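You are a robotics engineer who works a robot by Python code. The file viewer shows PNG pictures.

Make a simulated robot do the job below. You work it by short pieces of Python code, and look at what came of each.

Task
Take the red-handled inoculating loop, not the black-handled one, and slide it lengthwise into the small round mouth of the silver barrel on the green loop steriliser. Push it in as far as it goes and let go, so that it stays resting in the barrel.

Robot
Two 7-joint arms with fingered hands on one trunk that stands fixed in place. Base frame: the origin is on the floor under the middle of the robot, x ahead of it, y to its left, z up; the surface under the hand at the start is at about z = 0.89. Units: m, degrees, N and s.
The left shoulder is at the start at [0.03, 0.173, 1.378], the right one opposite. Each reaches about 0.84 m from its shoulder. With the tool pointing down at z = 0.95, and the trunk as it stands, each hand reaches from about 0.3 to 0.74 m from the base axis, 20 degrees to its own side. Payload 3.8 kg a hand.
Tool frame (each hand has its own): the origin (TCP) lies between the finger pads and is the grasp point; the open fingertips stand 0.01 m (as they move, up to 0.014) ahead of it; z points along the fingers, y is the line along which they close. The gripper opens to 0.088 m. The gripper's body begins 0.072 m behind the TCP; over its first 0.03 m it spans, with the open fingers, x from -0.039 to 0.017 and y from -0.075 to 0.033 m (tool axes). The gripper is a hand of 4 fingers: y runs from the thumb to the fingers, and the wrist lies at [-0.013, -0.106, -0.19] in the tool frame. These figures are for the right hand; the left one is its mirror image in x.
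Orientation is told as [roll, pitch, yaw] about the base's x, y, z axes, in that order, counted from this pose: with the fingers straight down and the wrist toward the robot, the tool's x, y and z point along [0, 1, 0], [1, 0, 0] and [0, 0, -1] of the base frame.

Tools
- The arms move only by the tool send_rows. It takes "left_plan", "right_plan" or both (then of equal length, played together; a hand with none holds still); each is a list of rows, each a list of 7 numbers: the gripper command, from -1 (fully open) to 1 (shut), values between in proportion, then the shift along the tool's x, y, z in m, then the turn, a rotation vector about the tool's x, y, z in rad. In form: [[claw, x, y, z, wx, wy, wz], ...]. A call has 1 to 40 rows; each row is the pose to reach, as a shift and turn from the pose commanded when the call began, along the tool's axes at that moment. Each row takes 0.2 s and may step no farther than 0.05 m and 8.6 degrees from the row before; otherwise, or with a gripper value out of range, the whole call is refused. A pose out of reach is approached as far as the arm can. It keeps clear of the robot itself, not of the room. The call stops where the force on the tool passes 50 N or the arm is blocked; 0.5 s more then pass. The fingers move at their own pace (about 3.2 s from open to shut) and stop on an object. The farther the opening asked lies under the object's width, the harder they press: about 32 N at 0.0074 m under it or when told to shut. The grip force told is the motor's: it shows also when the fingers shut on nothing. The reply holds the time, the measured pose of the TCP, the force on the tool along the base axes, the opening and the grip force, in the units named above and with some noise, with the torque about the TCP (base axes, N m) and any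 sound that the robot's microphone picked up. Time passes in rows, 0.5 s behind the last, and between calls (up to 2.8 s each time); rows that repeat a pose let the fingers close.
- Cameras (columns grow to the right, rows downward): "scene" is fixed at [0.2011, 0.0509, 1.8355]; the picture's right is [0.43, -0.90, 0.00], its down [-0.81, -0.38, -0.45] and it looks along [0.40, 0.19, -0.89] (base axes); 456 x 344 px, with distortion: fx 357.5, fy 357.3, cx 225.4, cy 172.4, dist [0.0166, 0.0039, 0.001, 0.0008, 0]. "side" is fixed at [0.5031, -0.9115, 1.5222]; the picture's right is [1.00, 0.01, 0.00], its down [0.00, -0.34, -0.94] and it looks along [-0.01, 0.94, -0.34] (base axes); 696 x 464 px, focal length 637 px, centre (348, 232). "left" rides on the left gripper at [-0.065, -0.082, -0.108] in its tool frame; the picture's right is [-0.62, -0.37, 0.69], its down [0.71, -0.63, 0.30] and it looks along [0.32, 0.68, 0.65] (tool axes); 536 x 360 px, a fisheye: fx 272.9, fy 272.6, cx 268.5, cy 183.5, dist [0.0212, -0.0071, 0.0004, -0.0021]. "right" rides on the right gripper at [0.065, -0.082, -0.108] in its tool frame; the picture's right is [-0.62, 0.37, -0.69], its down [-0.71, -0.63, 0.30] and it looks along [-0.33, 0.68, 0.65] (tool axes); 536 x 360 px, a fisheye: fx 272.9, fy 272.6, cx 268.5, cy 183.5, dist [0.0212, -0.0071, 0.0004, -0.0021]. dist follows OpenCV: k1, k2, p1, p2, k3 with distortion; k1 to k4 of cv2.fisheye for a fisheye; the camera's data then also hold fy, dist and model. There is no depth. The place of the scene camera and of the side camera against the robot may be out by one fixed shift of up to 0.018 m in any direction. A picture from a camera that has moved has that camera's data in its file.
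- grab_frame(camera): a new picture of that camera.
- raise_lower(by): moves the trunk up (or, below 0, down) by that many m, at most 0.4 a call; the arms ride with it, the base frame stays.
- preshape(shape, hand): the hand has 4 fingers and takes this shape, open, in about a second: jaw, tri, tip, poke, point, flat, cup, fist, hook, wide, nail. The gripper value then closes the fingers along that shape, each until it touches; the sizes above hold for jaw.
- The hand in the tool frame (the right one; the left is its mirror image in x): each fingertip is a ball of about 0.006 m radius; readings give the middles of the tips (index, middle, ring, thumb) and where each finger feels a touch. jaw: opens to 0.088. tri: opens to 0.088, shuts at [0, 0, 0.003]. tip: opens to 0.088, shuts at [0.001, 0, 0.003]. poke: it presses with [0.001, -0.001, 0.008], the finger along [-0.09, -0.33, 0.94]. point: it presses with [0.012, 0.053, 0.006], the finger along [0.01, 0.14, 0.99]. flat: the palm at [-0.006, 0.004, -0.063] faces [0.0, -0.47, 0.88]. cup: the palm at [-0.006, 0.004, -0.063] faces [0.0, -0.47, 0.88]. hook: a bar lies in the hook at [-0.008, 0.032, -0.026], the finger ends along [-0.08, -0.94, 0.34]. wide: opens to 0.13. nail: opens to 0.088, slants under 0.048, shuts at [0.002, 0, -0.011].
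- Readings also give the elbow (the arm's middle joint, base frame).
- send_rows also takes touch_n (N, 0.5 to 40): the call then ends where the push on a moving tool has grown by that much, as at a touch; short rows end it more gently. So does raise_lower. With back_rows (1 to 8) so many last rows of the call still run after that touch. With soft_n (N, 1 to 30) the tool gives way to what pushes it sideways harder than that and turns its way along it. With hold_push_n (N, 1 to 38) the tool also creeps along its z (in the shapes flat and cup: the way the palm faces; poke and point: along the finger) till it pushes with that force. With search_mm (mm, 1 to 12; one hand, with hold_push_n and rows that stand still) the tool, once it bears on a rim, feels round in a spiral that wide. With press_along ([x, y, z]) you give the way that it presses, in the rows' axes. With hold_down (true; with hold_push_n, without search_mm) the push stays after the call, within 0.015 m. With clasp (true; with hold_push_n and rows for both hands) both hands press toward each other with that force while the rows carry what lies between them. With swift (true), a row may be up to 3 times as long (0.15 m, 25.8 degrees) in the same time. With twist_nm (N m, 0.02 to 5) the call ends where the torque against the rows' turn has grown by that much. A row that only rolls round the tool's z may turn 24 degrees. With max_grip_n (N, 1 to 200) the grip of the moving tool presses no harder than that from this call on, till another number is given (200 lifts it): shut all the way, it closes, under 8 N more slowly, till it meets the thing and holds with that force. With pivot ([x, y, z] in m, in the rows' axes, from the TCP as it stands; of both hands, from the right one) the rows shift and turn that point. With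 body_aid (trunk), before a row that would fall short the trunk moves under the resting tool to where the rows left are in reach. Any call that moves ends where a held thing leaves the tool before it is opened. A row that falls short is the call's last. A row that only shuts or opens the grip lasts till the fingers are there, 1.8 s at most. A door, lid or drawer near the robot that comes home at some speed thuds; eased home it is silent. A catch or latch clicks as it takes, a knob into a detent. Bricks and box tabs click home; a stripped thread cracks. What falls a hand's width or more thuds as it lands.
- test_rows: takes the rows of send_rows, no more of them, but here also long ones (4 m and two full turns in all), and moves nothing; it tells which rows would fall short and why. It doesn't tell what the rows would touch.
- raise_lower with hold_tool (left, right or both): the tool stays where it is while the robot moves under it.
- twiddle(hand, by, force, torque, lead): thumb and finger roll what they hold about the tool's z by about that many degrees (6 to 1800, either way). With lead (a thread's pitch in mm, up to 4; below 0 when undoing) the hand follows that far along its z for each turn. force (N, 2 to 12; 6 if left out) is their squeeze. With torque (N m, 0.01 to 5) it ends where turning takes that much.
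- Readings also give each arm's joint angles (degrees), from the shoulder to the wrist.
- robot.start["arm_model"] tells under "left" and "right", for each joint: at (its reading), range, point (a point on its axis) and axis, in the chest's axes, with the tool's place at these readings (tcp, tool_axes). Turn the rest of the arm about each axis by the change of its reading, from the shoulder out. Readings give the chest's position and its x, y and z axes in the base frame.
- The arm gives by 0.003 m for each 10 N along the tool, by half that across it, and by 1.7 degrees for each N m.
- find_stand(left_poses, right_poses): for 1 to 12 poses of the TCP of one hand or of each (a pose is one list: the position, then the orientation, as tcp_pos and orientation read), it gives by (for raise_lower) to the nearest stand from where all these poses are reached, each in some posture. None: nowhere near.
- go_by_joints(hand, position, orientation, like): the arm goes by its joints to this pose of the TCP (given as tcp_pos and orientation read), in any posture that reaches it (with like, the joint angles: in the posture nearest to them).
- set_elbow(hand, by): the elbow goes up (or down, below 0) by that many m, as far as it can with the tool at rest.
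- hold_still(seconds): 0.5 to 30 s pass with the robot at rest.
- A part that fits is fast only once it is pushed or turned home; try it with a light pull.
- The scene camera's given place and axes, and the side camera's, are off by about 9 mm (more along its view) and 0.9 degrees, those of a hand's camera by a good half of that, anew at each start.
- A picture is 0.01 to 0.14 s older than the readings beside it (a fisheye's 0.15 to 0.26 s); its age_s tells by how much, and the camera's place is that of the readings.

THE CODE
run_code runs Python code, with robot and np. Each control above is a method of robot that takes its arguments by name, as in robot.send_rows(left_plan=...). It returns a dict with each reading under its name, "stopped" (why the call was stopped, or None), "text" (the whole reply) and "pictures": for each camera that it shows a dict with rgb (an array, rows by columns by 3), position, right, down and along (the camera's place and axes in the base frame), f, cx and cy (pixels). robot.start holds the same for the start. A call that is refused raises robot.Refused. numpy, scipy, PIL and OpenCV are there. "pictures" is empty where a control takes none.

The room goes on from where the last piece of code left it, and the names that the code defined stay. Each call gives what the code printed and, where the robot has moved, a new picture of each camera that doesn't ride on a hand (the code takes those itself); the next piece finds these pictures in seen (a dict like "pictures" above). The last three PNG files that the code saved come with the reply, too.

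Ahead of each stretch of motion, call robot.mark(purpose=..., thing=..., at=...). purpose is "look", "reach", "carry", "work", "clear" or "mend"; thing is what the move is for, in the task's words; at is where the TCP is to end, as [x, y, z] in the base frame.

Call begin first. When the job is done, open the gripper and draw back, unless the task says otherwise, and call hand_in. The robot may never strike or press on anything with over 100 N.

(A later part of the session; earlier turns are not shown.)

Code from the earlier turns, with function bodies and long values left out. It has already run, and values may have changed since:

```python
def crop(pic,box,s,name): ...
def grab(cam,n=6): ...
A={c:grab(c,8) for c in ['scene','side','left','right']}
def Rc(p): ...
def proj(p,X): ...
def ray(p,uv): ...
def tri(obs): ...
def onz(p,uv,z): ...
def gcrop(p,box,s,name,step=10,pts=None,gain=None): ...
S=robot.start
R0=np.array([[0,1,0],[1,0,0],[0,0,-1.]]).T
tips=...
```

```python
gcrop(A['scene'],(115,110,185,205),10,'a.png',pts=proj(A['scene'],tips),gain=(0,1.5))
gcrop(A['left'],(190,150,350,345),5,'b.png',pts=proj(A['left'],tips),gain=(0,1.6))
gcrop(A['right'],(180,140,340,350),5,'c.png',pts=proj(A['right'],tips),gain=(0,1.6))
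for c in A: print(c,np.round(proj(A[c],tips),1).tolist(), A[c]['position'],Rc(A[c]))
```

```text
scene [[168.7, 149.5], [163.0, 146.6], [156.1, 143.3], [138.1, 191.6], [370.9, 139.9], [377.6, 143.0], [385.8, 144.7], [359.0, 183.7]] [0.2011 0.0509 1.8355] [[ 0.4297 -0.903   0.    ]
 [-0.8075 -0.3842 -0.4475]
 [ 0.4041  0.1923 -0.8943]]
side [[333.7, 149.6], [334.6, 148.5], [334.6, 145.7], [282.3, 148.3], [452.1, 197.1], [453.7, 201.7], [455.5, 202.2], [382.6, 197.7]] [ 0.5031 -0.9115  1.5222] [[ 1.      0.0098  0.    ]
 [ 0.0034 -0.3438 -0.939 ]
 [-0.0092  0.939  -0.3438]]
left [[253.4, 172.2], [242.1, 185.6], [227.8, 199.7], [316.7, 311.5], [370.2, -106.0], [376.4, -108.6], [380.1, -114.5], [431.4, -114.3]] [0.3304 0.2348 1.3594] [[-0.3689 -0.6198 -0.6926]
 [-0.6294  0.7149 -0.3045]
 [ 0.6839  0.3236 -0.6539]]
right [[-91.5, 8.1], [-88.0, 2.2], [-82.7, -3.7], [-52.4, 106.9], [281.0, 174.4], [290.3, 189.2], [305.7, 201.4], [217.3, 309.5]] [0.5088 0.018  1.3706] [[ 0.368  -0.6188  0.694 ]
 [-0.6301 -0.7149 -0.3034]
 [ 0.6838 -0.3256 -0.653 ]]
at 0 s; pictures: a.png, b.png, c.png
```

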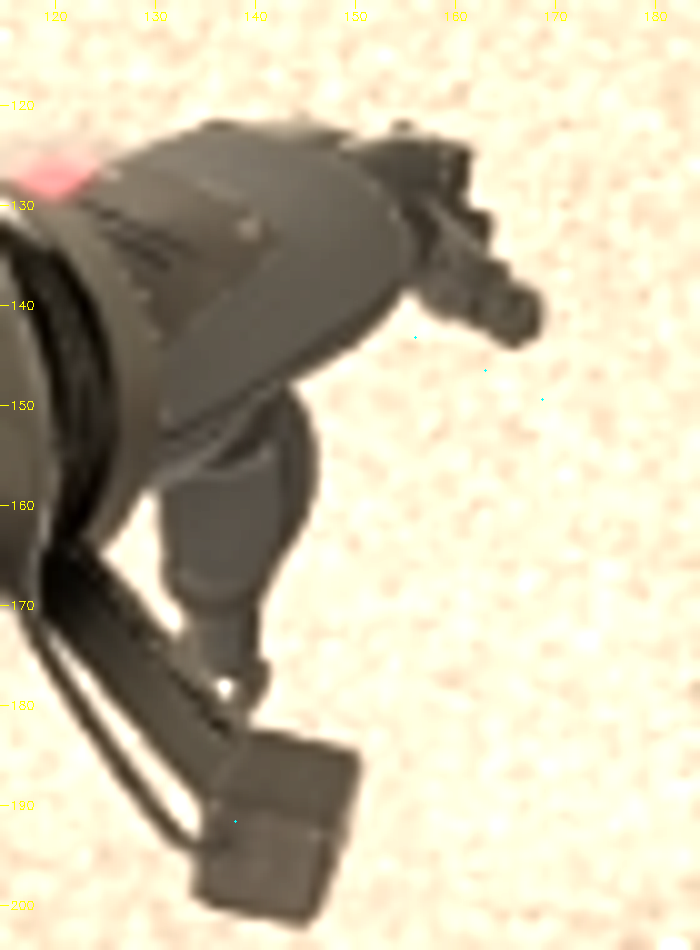

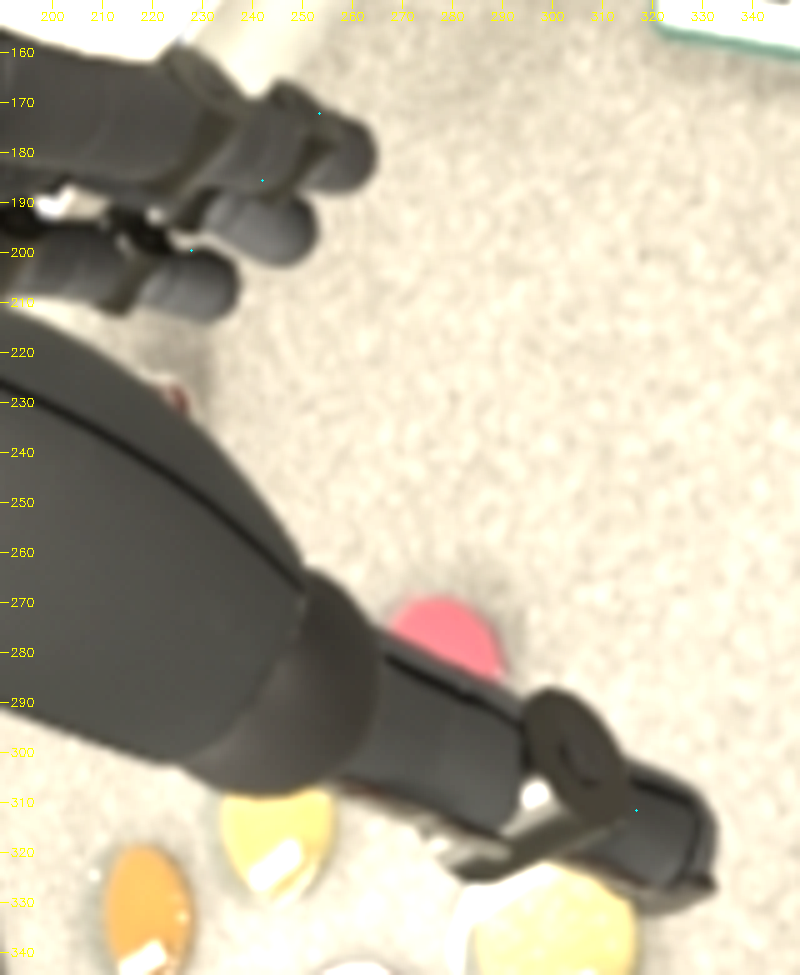

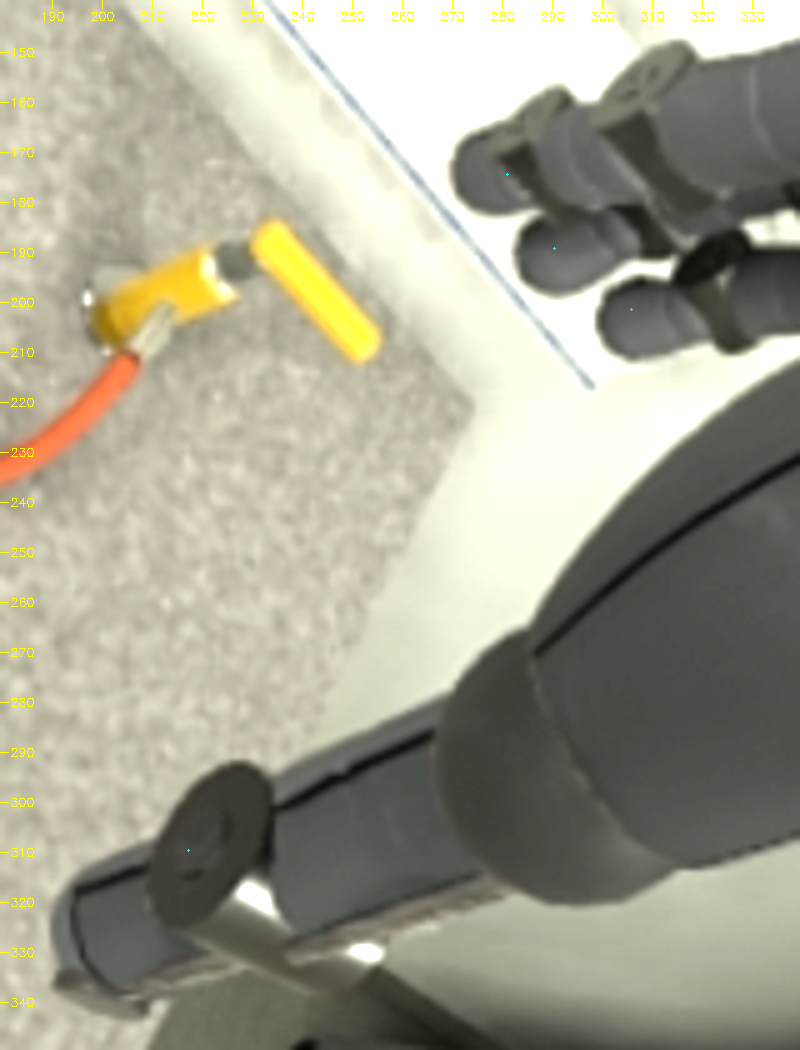

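```python
from scipy.optimize import least_squares
from scipy.spatial.transform import Rotation as Ro
np.set_printoptions(precision=4,suppress=True,linewidth=150)
V={'scene':('scene',A['scene']),'side':('side',A['side']),'L0':('left',A['left']),'R0':('right',A['right'])}
OBS={
'scene':dict(rb=(176.2,206.8),rf=(209.4,221.2),bb=(169.8,218.2),bf=(203.3,233.2),k1=(235.2,229.5),k2=(224.5,251.7),tri=(262.4,146.6),led=(236.3,150),mouth=(231.2,115.3),pfr=(225.5,159.8),ptr=(243.6,153.5),pfl=(222.3,126.7),sf=(230.2,163),sb=(276.7,159.5),spark=(291.5,233.9),hb=(305.4,200.4),ht=(367.6,161),bt=(305.8,204.8)),
'side':dict(rb=(326.8,289.2),rf=(325,310.8),bb=(310.1,289.3),bf=(307.2,310.8),k1=(332.6,339.1),k2=(296.8,339.1),tri=(456.7,306.9),sf=(416.8,308.2),sb=(457.9,337.6),spark=(356,368.8),hb=(417,367.5),ht=(544,403.5),bt=(381.8,310),t1=(574,366.5),t2=(588.3,389)),
'L0':dict(rb=(403.5,256.6),rf=(448.1,213.8),bb=(416.2,273.2),bf=(462.6,230.2),k1=(471.6,179.9),k2=(500.2,208.4),tri=(366.4,104.7),led=(358,140.6),mouth=(305.5,116.6),pfr=(366.5,161.6),ptr=(366.9,130.6),pfl=(321.4,154),sf=(372.6,156.9),sb=(389.6,97.9),spark=(499.1,100.4),hb=(454.5,72.6),ht=(418.1,5.8),bt=(470.6,46.4)),
'R0':dict(tri=(67.6,118.6),led=(28.7,104.7),pfr=(7.8,113.8),ptr=(33.5,115),pfl=(38.2,63.3),sf=(12.3,123),sb=(80.5,150.5),spark=(50.3,288.3),hb=(92.8,237.5),ht=(205.8,211),bt=(73.8,264.3),t1=(233.3,186),t2=(253.5,209.5))}
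nomR=np.array([[0.005,0.049,0.002],[-0.009,0.05,0.003],[-0.023,0.05,0],[0,-0.05,0.001]]);nomL=nomR*[-1,1,1]
tl=(np.array(S['left_fingertips'])+nomL)/2@R0.T+S['left_tcp_pos'];tr=(np.array(S['right_fingertips'])+nomR)/2@R0.T+S['right_tcp_pos']
print(A['left']['position']-S['left_tcp_pos'],A['right']['position']-S['right_tcp_pos'])
FIX=[('scene',tr[3],(355.8,173.9),1.2),('scene',tl[0],(165.7,141),.8),('side',tr[3],(380.7,182.5),1.2),('side',tr[2],(453.1,185.9),1.2),('side',tl[0],(332.7,137.1),1),('side',tl[3],(280.3,137.5),1.5),
('L0',tl[0],(257.1,180.5),2),('L0',tl[1],(245.5,195.5),2),('L0',tl[2],(230.1,206.7),2),('R0',tr[0],(278.1,173.9),2),('R0',tr[1],(290.7,190.5),2),('R0',tr[2],(307.1,203.3),2)]
CAMS=['scene','side','left','right']
def corr(p,e):
    q=dict(p);R=Rc(p).T
    U,_,Vt=np.linalg.svd(R);R=U@Vt
    q['position']=p['position']+R@e[:3];R2=R@Ro.from_rotvec(e[3:]).as_matrix()
    q['right'],q['down'],q['along']=R2.T;return q
def bundle():
    names=sorted({n for o in OBS.values() for n in o if sum(n in oo for oo in OBS.values())>1})
    X0=[tri([(V[v][1],OBS[v][n]) for v in OBS if n in OBS[v]])[0] for n in names]
    def f(x):
        E=x[:24].reshape(4,6);X=dict(zip(names,x[24:].reshape(-1,3)));r=[]
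        C={v:corr(V[v][1],E[CAMS.index(V[v][0])]) for v in V}
        for v in OBS:
            ns=[n for n in OBS[v] if n in X]
            r+=list(((proj(C[v],[X[n] for n in ns])-[OBS[v][n] for n in ns])/.5).ravel())
        for v,Xf,uv,s in FIX: r+=list((proj(C[v],Xf)[0]-uv)/s)
        for i in range(4):
            s=[.008,.008,.012,.011,.011,.011] if i<2 else [.003,.003,.004,.006,.006,.006]
            r+=list(E[i]/s)
        return np.array(r)
    s=least_squares(f,np.r_[np.zeros(24),np.ravel(X0)],loss='soft_l1',f_scale=2)
    E=dict(zip(CAMS,s.x[:24].reshape(4,6)));X=dict(zip(names,s.x[24:].reshape(-1,3)))
    cov=np.linalg.inv(s.jac.T@s.jac);sd=np.sqrt(np.diag(cov))
    C={v:corr(V[v][1],E[V[v][0]]) for v in V}
    print('cost',s.cost,len(s.fun)-len(s.x))
    for c in E:print(c,E[c])
    for i,n in enumerate(names):print(n,X[n],sd[24+3*i:27+3*i],{v:np.round(proj(C[v],X[n])[0]-OBS[v][n],1).tolist() for v in OBS if n in OBS[v]})
    for v,Xf,uv,_ in FIX:print(v,proj(C[v],Xf)[0]-uv)
    return E,X,C
E,X,C=bundle()
```

```text
[-0.0842 -0.0651  0.108 ] [-0.0841  0.066   0.1117]
cost 22.906833732537397 92
scene [ 0.0022  0.0093  0.0023 -0.0111  0.0042  0.0101]
side [-0.003   0.0141 -0.0103 -0.0085  0.0047  0.0029]
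left [-0.0016 -0.0058 -0.0023 -0.0026 -0.0026  0.0019]
right [ 0.0002 -0.0002  0.0148  0.0001  0.0075 -0.0087]
bb [0.4132 0.3105 0.9165] [0.0017 0.0017 0.003 ] {'scene': [0.1, -0.2], 'side': [0.2, -0.0], 'L0': [0.2, 0.2]}
bf [0.4131 0.2115 0.9166] [0.0016 0.0014 0.0027] {'scene': [-0.2, -0.0], 'side': [0.1, 0.0], 'L0': [0.1, -0.1]}
bt [0.5504 0.0003 1.0286] [0.0013 0.0011 0.0018] {'scene': [-0.2, 0.3], 'side': [-0.1, 0.1], 'L0': [0.1, -0.3], 'R0': [-0.0, -0.2]}
hb [ 0.612  -0.0001  0.9206] [0.0017 0.0014 0.0024] {'scene': [-0.2, -0.4], 'side': [0.1, -0.0], 'L0': [0.2, 0.0], 'R0': [0.0, 0.2]}
ht [ 0.7906 -0.1193  0.9347] [0.0022 0.0018 0.0026] {'scene': [-0.1, 0.1], 'side': [0.2, -0.2], 'L0': [0.4, 0.3], 'R0': [0.2, -0.0]}
k1 [0.4651 0.1409 0.8931] [0.0017 0.0014 0.0026] {'scene': [0.4, -0.2], 'side': [-0.2, 0.0], 'L0': [-0.1, 0.1]}
k2 [0.3965 0.1419 0.8925] [0.0017 0.0014 0.0027] {'scene': [0.1, 0.5], 'side': [-0.2, -0.0], 'L0': [-0.5, -0.2]}
led [0.6669 0.23   0.9386] [0.0022 0.0015 0.0031] {'scene': [0.1, -0.1], 'L0': [0.1, 0.0], 'R0': [-0.0, -0.0]}
mouth [0.6918 0.2589 1.0583] [0.0039 0.0014 0.004 ] {'scene': [0.1, 0.2], 'L0': [-0.1, 0.0]}
pfl [0.7334 0.3057 0.9189] [0.0029 0.002  0.0037] {'scene': [-0.0, -0.2], 'L0': [-0.2, -0.1], 'R0': [-0.1, 0.3]}
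pfr [0.6342 0.2491 0.9175] [0.0022 0.0016 0.0033] {'scene': [-0.0, 0.2], 'L0': [-0.4, -0.1], 'R0': [-0.0, 0.2]}
ptr [0.66   0.2046 0.9479] [0.0021 0.0014 0.003 ] {'scene': [0.1, -0.0], 'L0': [-0.2, 0.0], 'R0': [-0.1, 0.1]}
rb [0.4488 0.3105 0.9168] [0.0017 0.0017 0.003 ] {'scene': [0.1, -0.2], 'side': [0.1, -0.0], 'L0': [0.2, 0.1]}
rf [0.4489 0.2108 0.9171] [0.0016 0.0014 0.0026] {'scene': [-0.1, 0.1], 'side': [0.2, -0.0], 'L0': [0.1, 0.0]}
sb [0.7003 0.117  0.911 ] [0.002  0.0014 0.0027] {'scene': [-0.4, 0.2], 'side': [0.4, -0.2], 'L0': [0.1, 0.0], 'R0': [0.1, 0.2]}
sf [0.6342 0.2336 0.9111] [0.0019 0.0016 0.0028] {'scene': [0.1, 0.0], 'side': [-0.1, 0.1], 'L0': [0.3, 0.0], 'R0': [0.0, -0.4]}
spark [0.5082 0.0007 0.9171] [0.0016 0.0014 0.0023] {'scene': [0.0, 0.0], 'side': [-0.4, 0.1], 'L0': [-0.2, -0.2], 'R0': [0.1, -0.2]}
t1 [ 0.83   -0.1137  0.9957] [0.0023 0.0019 0.0023] {'side': [0.3, -0.2], 'R0': [-0.3, 0.3]}
t2 [ 0.8294 -0.1733  0.9967] [0.0023 0.0021 0.0023] {'side': [-0.3, 0.2], 'R0': [0.3, -0.4]}
tri [0.7023 0.1647 0.9496] [0.002  0.0014 0.0025] {'scene': [0.2, -0.1], 'side': [-0.1, 0.1], 'L0': [0.0, -0.0], 'R0': [-0.1, -0.1]}
scene [ 0.5586 -0.5262]
scene [-0.2931  0.1052]
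side [0.3181 0.1753]
side [0.1737 0.7852]
side [-0.6267  0.3874]
side [ 0.8709 -1.0721]
L0 [-0.5199 -0.1505]
L0 [-0.2707 -1.6983]
L0 [0.7643 0.2496]
R0 [1.1422 0.4753]
R0 [-0.3341 -0.4082]
R0 [-0.6594  0.36  ]
at 0 s; pictures: none, as the robot has not moved
```

```python
print('black tip',onz(C['L0'],(511,174),.917),onz(C['scene'],(242,251),.917),onz(C['side'],(322.3,341.5),.917))
def px(box,s,pts): return [(box[0]+x/s-.5,box[1]+y/s-.5) for x,y in pts]
SIL={'side':px((400,215),7,[(270,236),(330,300),(400,372),(455,430),(520,500),(400,83),(440,117),(500,169),(560,222),(620,276),(700,350)]),
'scene':px((210,90),10,[(240,375),(300,381),(400,392),(550,408),(680,420),(280,150),(400,163),(720,200)]),
'R0':px((0,0),6,[(190,340),(270,398),(340,448),(450,527),(570,612),(350,112),(450,200),(570,300)]),
'L0':px((280,45),8,[(360,598),(410,520),(480,420),(550,310),(242,298),(180,388),(300,220),(370,125)])}
REAR={'side':px((400,215),7,[(555,510),(562,475),(590,432),(640,392),(695,377),(728,390),(739,420),(728,465),(690,515),(640,547),(595,555),(565,540)]),'R0':px((0,0),6,[(650,612),(695,560)]),'L0':px((280,45),8,[(594,205),(570,145),(520,105),(450,87)])}
FRONT={'side':px((400,215),7,[(255,200),(265,165),(295,120),(330,92),(365,78)]),'L0':px((280,45),8,[(108,550),(150,620),(200,655),(250,667)]),'scene':px((210,90),10,[(180,290),(183,240)]),'R0':px((0,0),6,[(168,295),(200,240),(250,180),(310,115)])}
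def dirv(h,t): h,t=np.radians([h,t]);return np.array([np.cos(h)*np.cos(t),np.sin(h)*np.cos(t),-np.sin(t)])
def circ(c,d,r,n=200):
    a=np.cross(d,[0,0,1]);a/=np.linalg.norm(a);b=np.cross(d,a);t=np.linspace(0,2*np.pi,n)[:,None]
    return c+r*(np.cos(t)*a+np.sin(t)*b)
def fb(x):
    M=x[:3];d=dirv(x[3],x[4]);r=x[5];L=x[6];res=[]
    for v in SIL:
        for uv in SIL[v]:
            w=ray(C[v],uv);n=np.cross(w,d);n/=np.linalg.norm(n);res.append((abs((C[v]['position']-M)@n)-r)/.001)
    for D,c,w in((REAR,M+L*d,1),(FRONT,M,.7)):
        for v in D:
            q=proj(C[v],circ(c,d,r,1500))
            for uv in D[v]:res.append(w*np.min(np.linalg.norm(q-uv,axis=1))/.5)
    for v in OBS:
        if 'mouth' in OBS[v]: res+=list((proj(C[v],M+x[7]*d)[0]-OBS[v]['mouth'])/.5)
    return np.array(res)
s=least_squares(fb,np.r_[X['mouth'],-60,20,.028,.15,0],x_scale=[.001]*3+[1,1,.001,.001,.001]);B=s.x;print(B,s.cost,np.sqrt(np.diag(np.linalg.inv(s.jac.T@s.jac))));print(np.round(s.fun,1))
M=B[:3];d=dirv(B[3],B[4])
pts=np.r_[circ(M,d,B[5],40),circ(M+B[6]*d,d,B[5],40),circ(M,d,.017,30),circ(M,d,.008,20)]
gcrop(C['scene'],(210,90,310,175),10,'a.png',pts=proj(C['scene'],pts))
gcrop(C['L0'],(280,90,330,140),20,'b.png',gain=(0,2))
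gcrop(C['L0'],(280,45,410,175),8,'c.png',pts=proj(C['L0'],pts))
```

```text
black tip [0.4143 0.0942 0.917 ] [0.4128 0.1002 0.917 ] [0.4482 0.0911 0.917 ]
[  0.6949   0.2608   1.0542 -61.308   16.0341   0.0298   0.1415   0.0015] 19.712745915253688 [0.0006 0.0006 0.0007 0.3759 0.3738 0.0002 0.0005 0.001 ]
[-0.6 -0.2 -0.2  0.   0.6 -2.2 -1.3 -0.3  0.5  1.1  1.4 -0.1 -0.2  0.1  0.3 -0.1 -0.4 -0.   0.3  0.4  0.3  0.2  0.4  0.5  1.6  0.3 -0.4 -0.6 -0.6
  0.5  0.5  0.7 -0.1  0.6  0.8  0.1  0.6  0.7  0.3  0.7  1.2  0.4  0.7  1.1  0.7  0.   0.6  0.1  0.2  0.8  0.2  0.2  1.2  0.1  0.4  0.2  0.   0.
  2.4  0.2  0.1  1.2  0.5  0.6  1.2  1.4  0.1  0.5  1.   0.   0.4  1.1]
at 0 s; pictures: a.png, b.png, c.png
```

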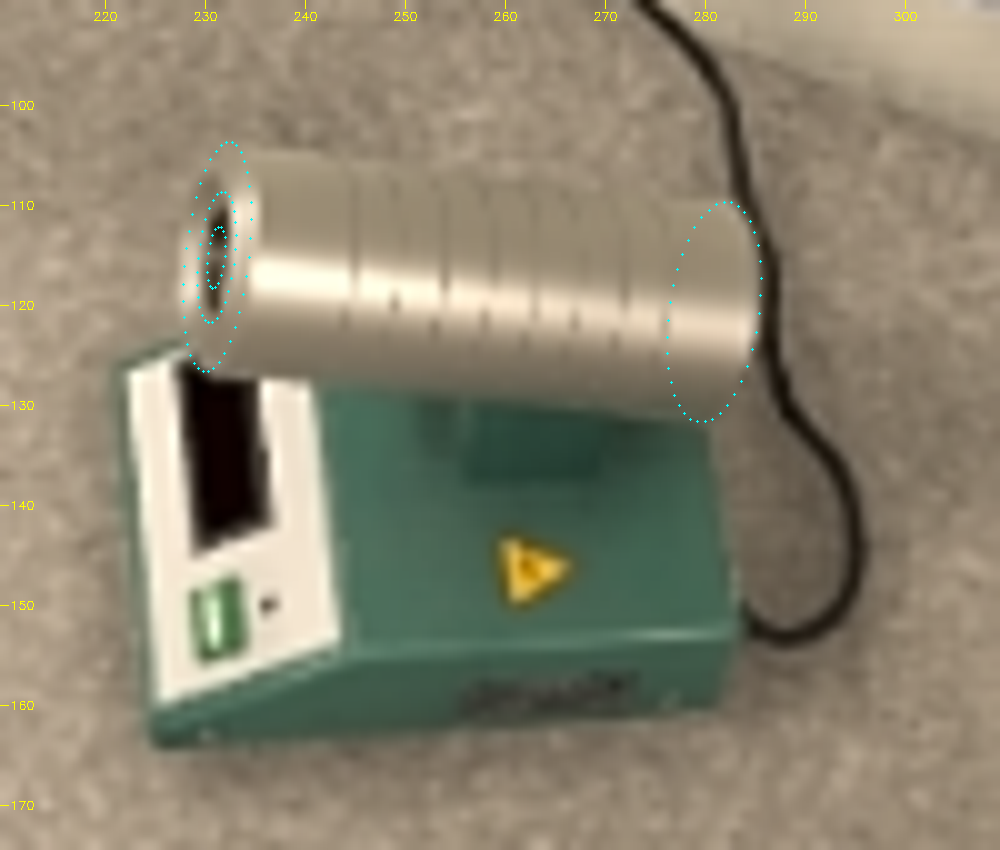

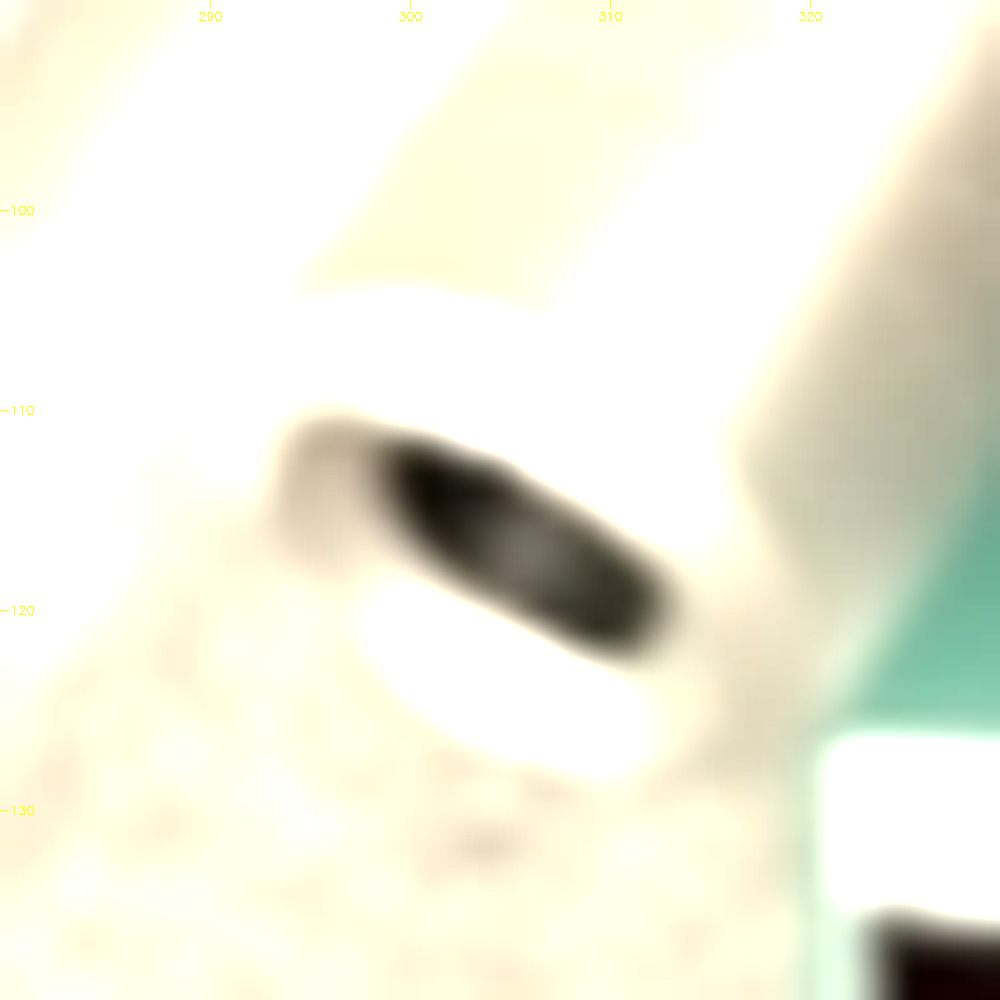

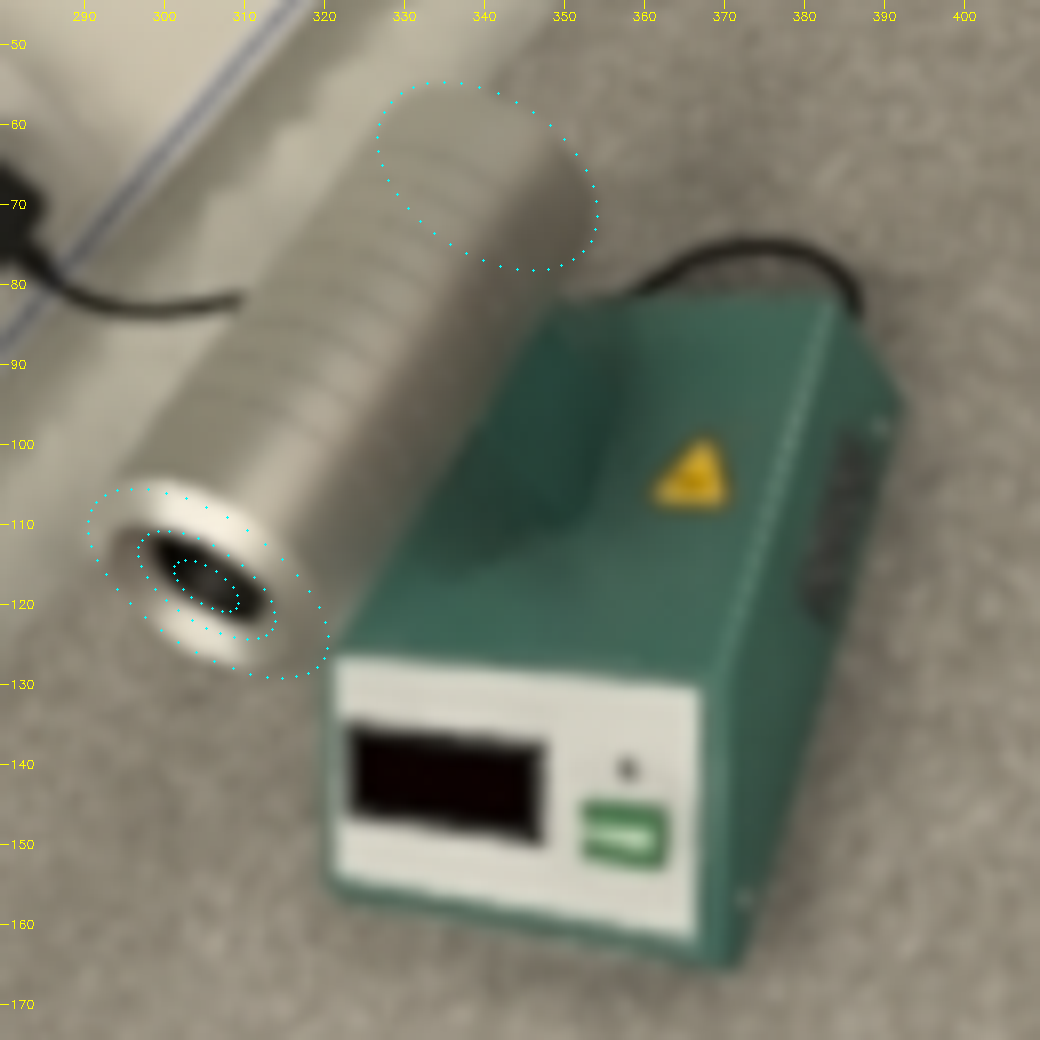

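```python
cmdp=np.array([0.4130,0.2999,1.2512]);cmdR=R0.copy();claw=-1.
LOG=[]
def ori(R): return Ro.from_matrix(R@R0.T).as_euler('xyz',degrees=True)
def fromori(o): return Ro.from_euler('xyz',o,degrees=True).as_matrix()@R0
def row(p,R,g): return [float(g),*map(float,cmdR.T@(np.array(p)-cmdp)),*map(float,Ro.from_matrix(cmdR.T@R).as_rotvec())]
def cl(w): return 1-2*w/.088
def ease(n): t=np.arange(1,n+1)/n; return t*t*(3-2*t)
def slerp(Ra,Rb,t): return Ra@Ro.from_rotvec(t*Ro.from_matrix(Ra.T@Rb).as_rotvec()).as_matrix()
def fk(r,h='left'):
    m=S['arm_model'][h];q=np.radians(np.array(r[h+'_joint angles'])-m['at'])
    p=np.array(m['tcp']);R=np.array(m['tool_axes']).T
    for i in range(6,-1,-1):
        a=np.array(m['axis'][i]);Q=Ro.from_rotvec(a/np.linalg.norm(a)*q[i]).as_matrix();p=m['point'][i]+Q@(p-m['point'][i]);R=Q@R
    Cx=np.array(r['chest axes']).T
    return r['chest position']+Cx@p,Cx@R
def send(poses,**kw):
    global cmdp,cmdR,claw
    r=robot.send_rows(left_plan=[row(*q) for q in poses],**kw)
    if r['stopped']: cmdp=np.array(r['left_tcp_pos']);cmdR=fromori(r['left_orientation'])
    else: cmdp=np.array(poses[-1][0],float);cmdR=poses[-1][1].copy()
    claw=poses[-1][2];LOG.append((cmdp.copy(),cmdR.copy(),r))
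    print('\n'.join(l for l in r['text'].split('\n') if not l.startswith('right')))
    f=fk(r);print('cmd',cmdp,ori(cmdR),'fk',f[0],ori(f[1]))
    return r
def line(p,R,g,n): return [(cmdp+(np.array(p)-cmdp)*t,slerp(cmdR,R,t),g) for t in ease(n)]
d=dirv(-60.7,16)
def Rins(d):
    x=-d;y=np.cross([0,0,-1.],x);y/=np.linalg.norm(y);return np.c_[x,y,np.cross(x,y)]
Ri=Rins(d);print(ori(Ri))
G=np.array([0.4488,0.259,0.920])
print(onz(C['L0'],(414.5,262),.915),onz(C['L0'],(453,224),.915),onz(C['L0'],(474,201),.917))
t=robot.test_rows(left_plan=[row(G,R0,0),row(G+[0,0,.08],R0,0),row(M-.19*d,Ri,0),row(M-.025*d,Ri,0),row(M-.06*d-.1*Ri[:,2],Ri,0)]);print(t['text'])
```

```text
[16.   0.  29.3]
[0.4301 0.302  0.915 ] [0.4318 0.2162 0.915 ] [0.4321 0.1672 0.917 ]
every row is in reach
left fingertips at the last pose, as now bent (base frame): [[0.725, 0.307, 1.164], [0.719, 0.32, 1.167], [0.713, 0.331, 1.173], [0.636, 0.263, 1.166]]
at 0 s; pictures: scene, side
```

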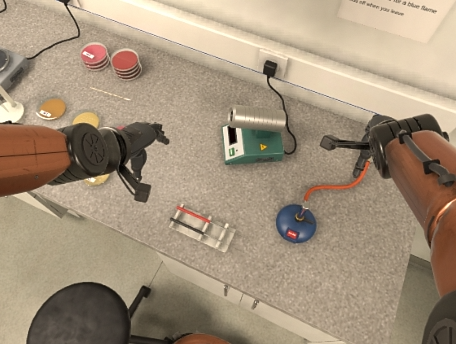

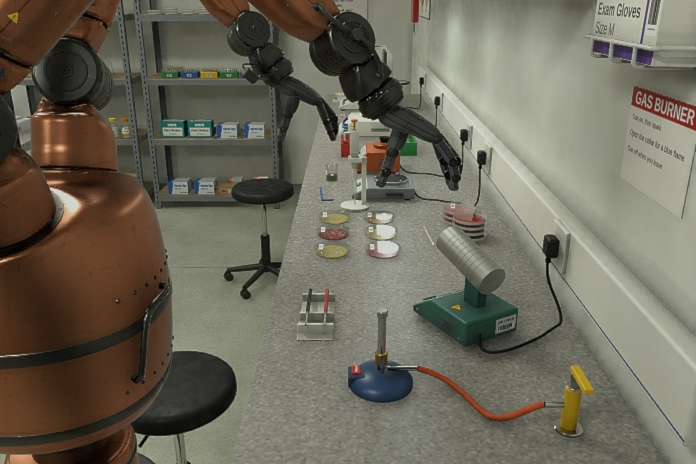

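```python
robot.mark(purpose='reach',thing='red-handled inoculating loop',at=G.tolist())
r=send(line(G+[0,0,.035],R0,cl(.024),14))
L1=grab('left',6);S1=grab('side',6);T1=grab('scene',4)
print(L1['position'],L1['position']-cmdR@[-.065,-.082,-.108])
tp=np.array(r['left_fingertips'])@cmdR.T+cmdp
c=corr(L1,E['left'])
gcrop(L1,(0,0,536,360),2,'a.png',step=50,pts=proj(c,np.r_[tp,list(X.values())]))
gcrop(L1,(230,130,430,330),5,'b.png',pts=proj(c,np.r_[tp,np.linspace(X['rb'],X['rf'],10),np.linspace(X['bb'],X['bf'],10)]))
gcrop(S1,(270,220,380,350),8,'c.png',pts=proj(C['side'],tp))
```

```text
clock: 3.2
left_tcp_pos: [0.4484, 0.26, 0.9529]
left_orientation: [0.0, 0.0, 0.0]
left_ft_force: [-0.3, 0.8, 0.0]
left_torque: [0.0, 0.0, 0.01]
left_width: 0.0244
left_grip_force: 0.0
left_shape: jaw
left_fingertips: [[-0.0054, 0.0183, 0.0025], [0.0089, 0.0179, 0.0034], [0.0227, 0.0181, -0.0001], [-0.0002, -0.0189, 0.0018]]
left_joint angles: [27.7, 64.2, -1.4, 112.7, -5.7, -38.4, -28.9]
left_elbow: [0.3023, 0.3426, 1.431]
left joints allow a turn about the tool's z of: [200.0, -350.0]
trunk travel left (down, up): [-0.385, 0.205]
chest position: [-0.0012, -0.0, 1.3794]
chest axes: [[1.0, 0.0, -0.0003], [0.0, 1.0, -0.0001], [0.0003, 0.0001, 1.0]]
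cmd [0.4488 0.259  0.955 ] [0. 0. 0.] fk [0.447  0.2591 0.9551] [ 0.0204 -0.0301 -0.0883]
[0.3641 0.1954 1.0626] [0.4461 0.2604 0.9546]
at 3 s; pictures: scene, side, a.png, b.png, c.png
```

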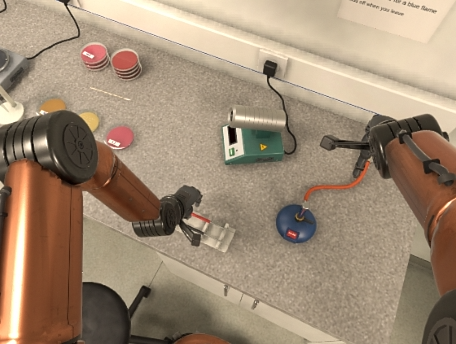

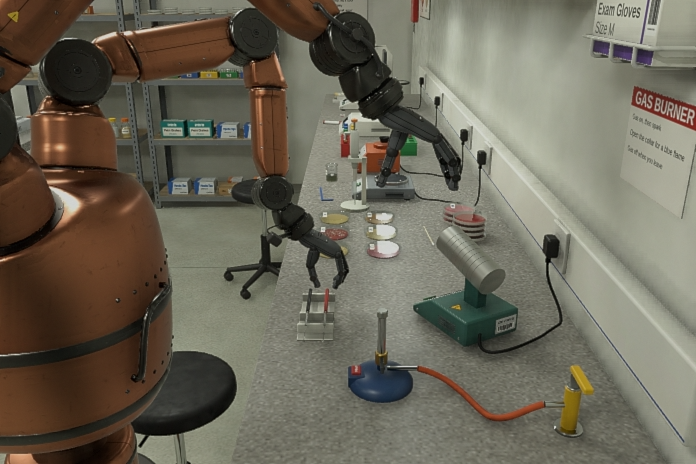

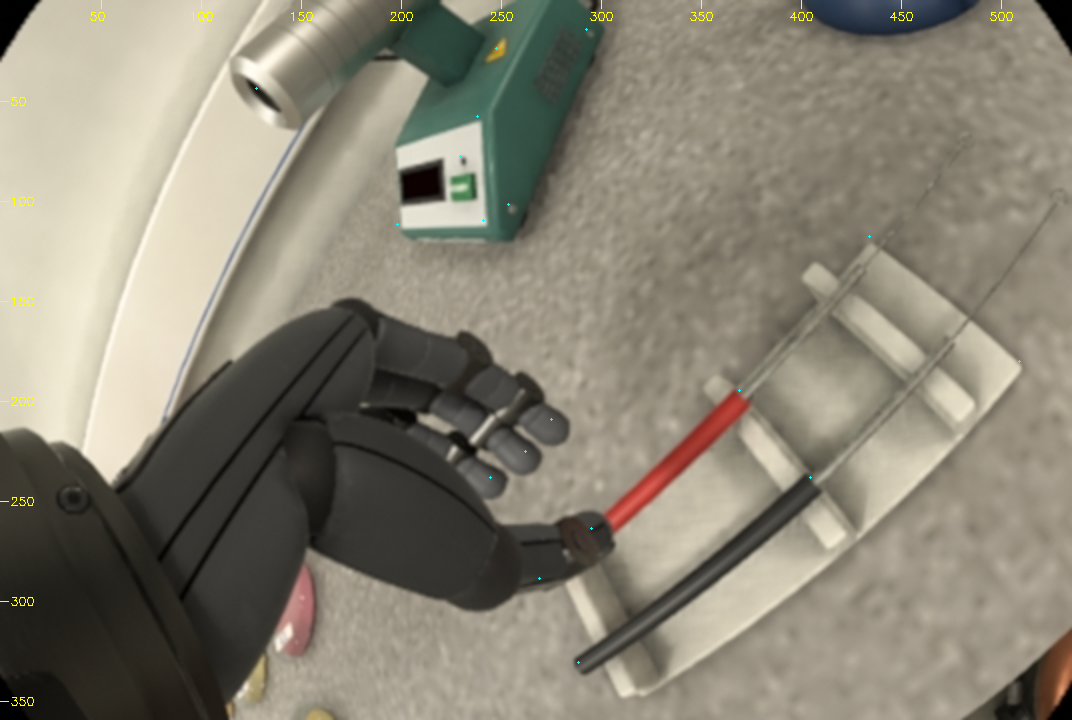

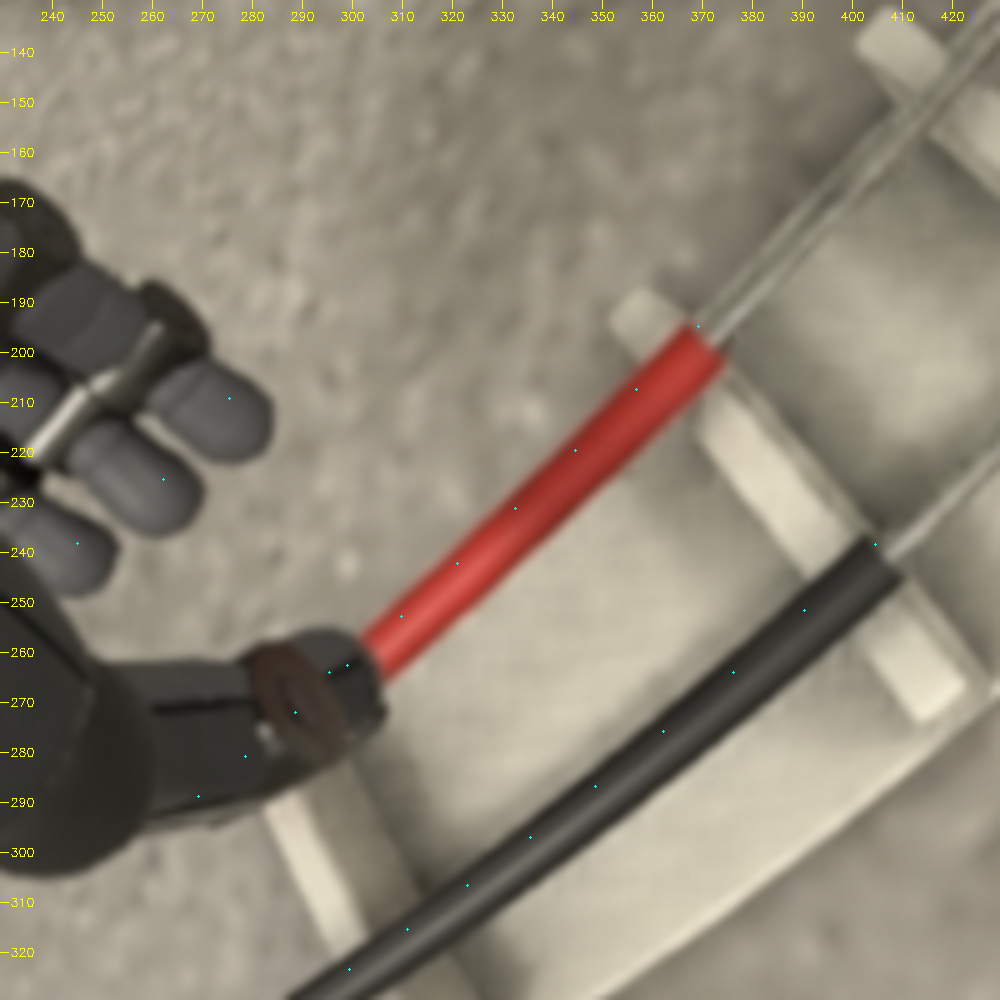

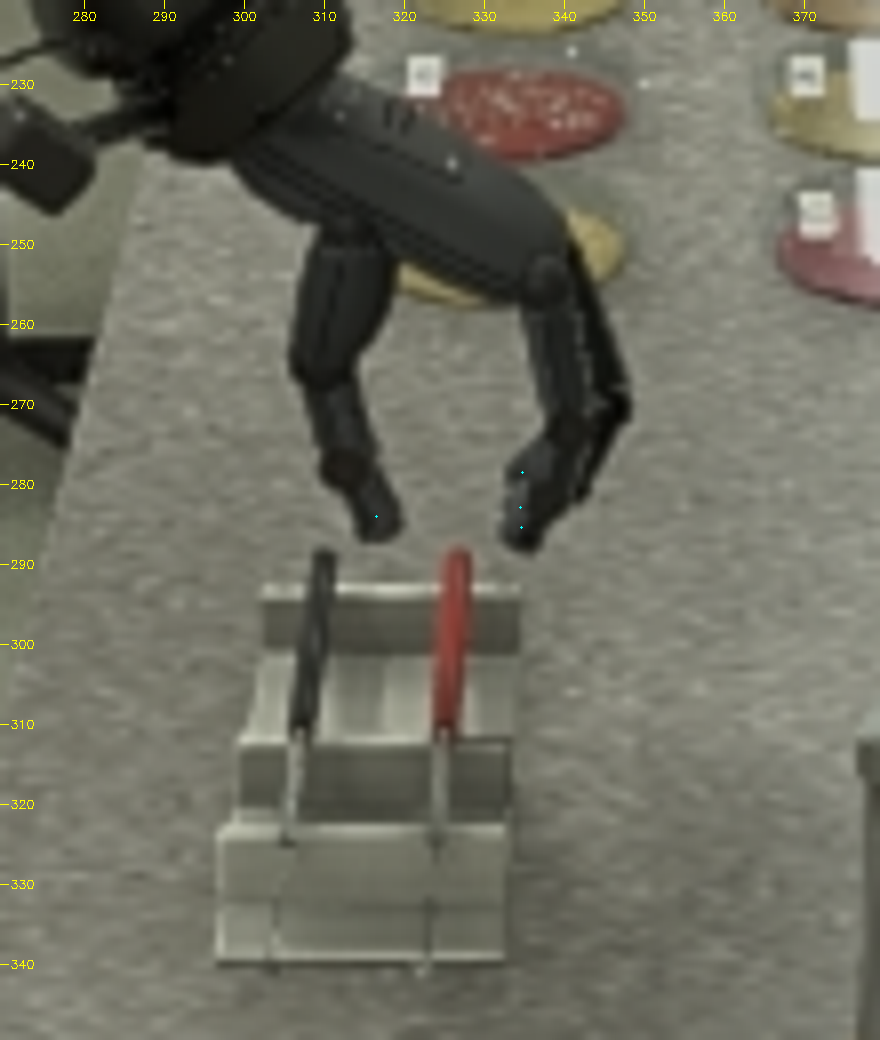

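```python
CR=(R0.T@Rc(A['left']).T+R0.T@Rc(L1).T)/2; CP=np.array([-.065,-.082,-.108])
print(R0.T@Rc(A['left']).T-R0.T@Rc(L1).T)
def athand(p,pos,R):
    q=dict(p);q['position']=pos+R@CP;q['right'],q['down'],q['along']=(R@CR).T;return q
gcrop(L1,(100,0,310,130),5,'a.png')
gcrop(L1,(390,50,536,210),6,'b.png')
gcrop(L1,(270,290,340,355),10,'c.png')
```

```text
[[ 0.0004  0.0006 -0.0006]
 [ 0.0005  0.0012  0.0013]
 [ 0.0006  0.0009 -0.0011]]
at 3 s; pictures: a.png, b.png, c.png
```

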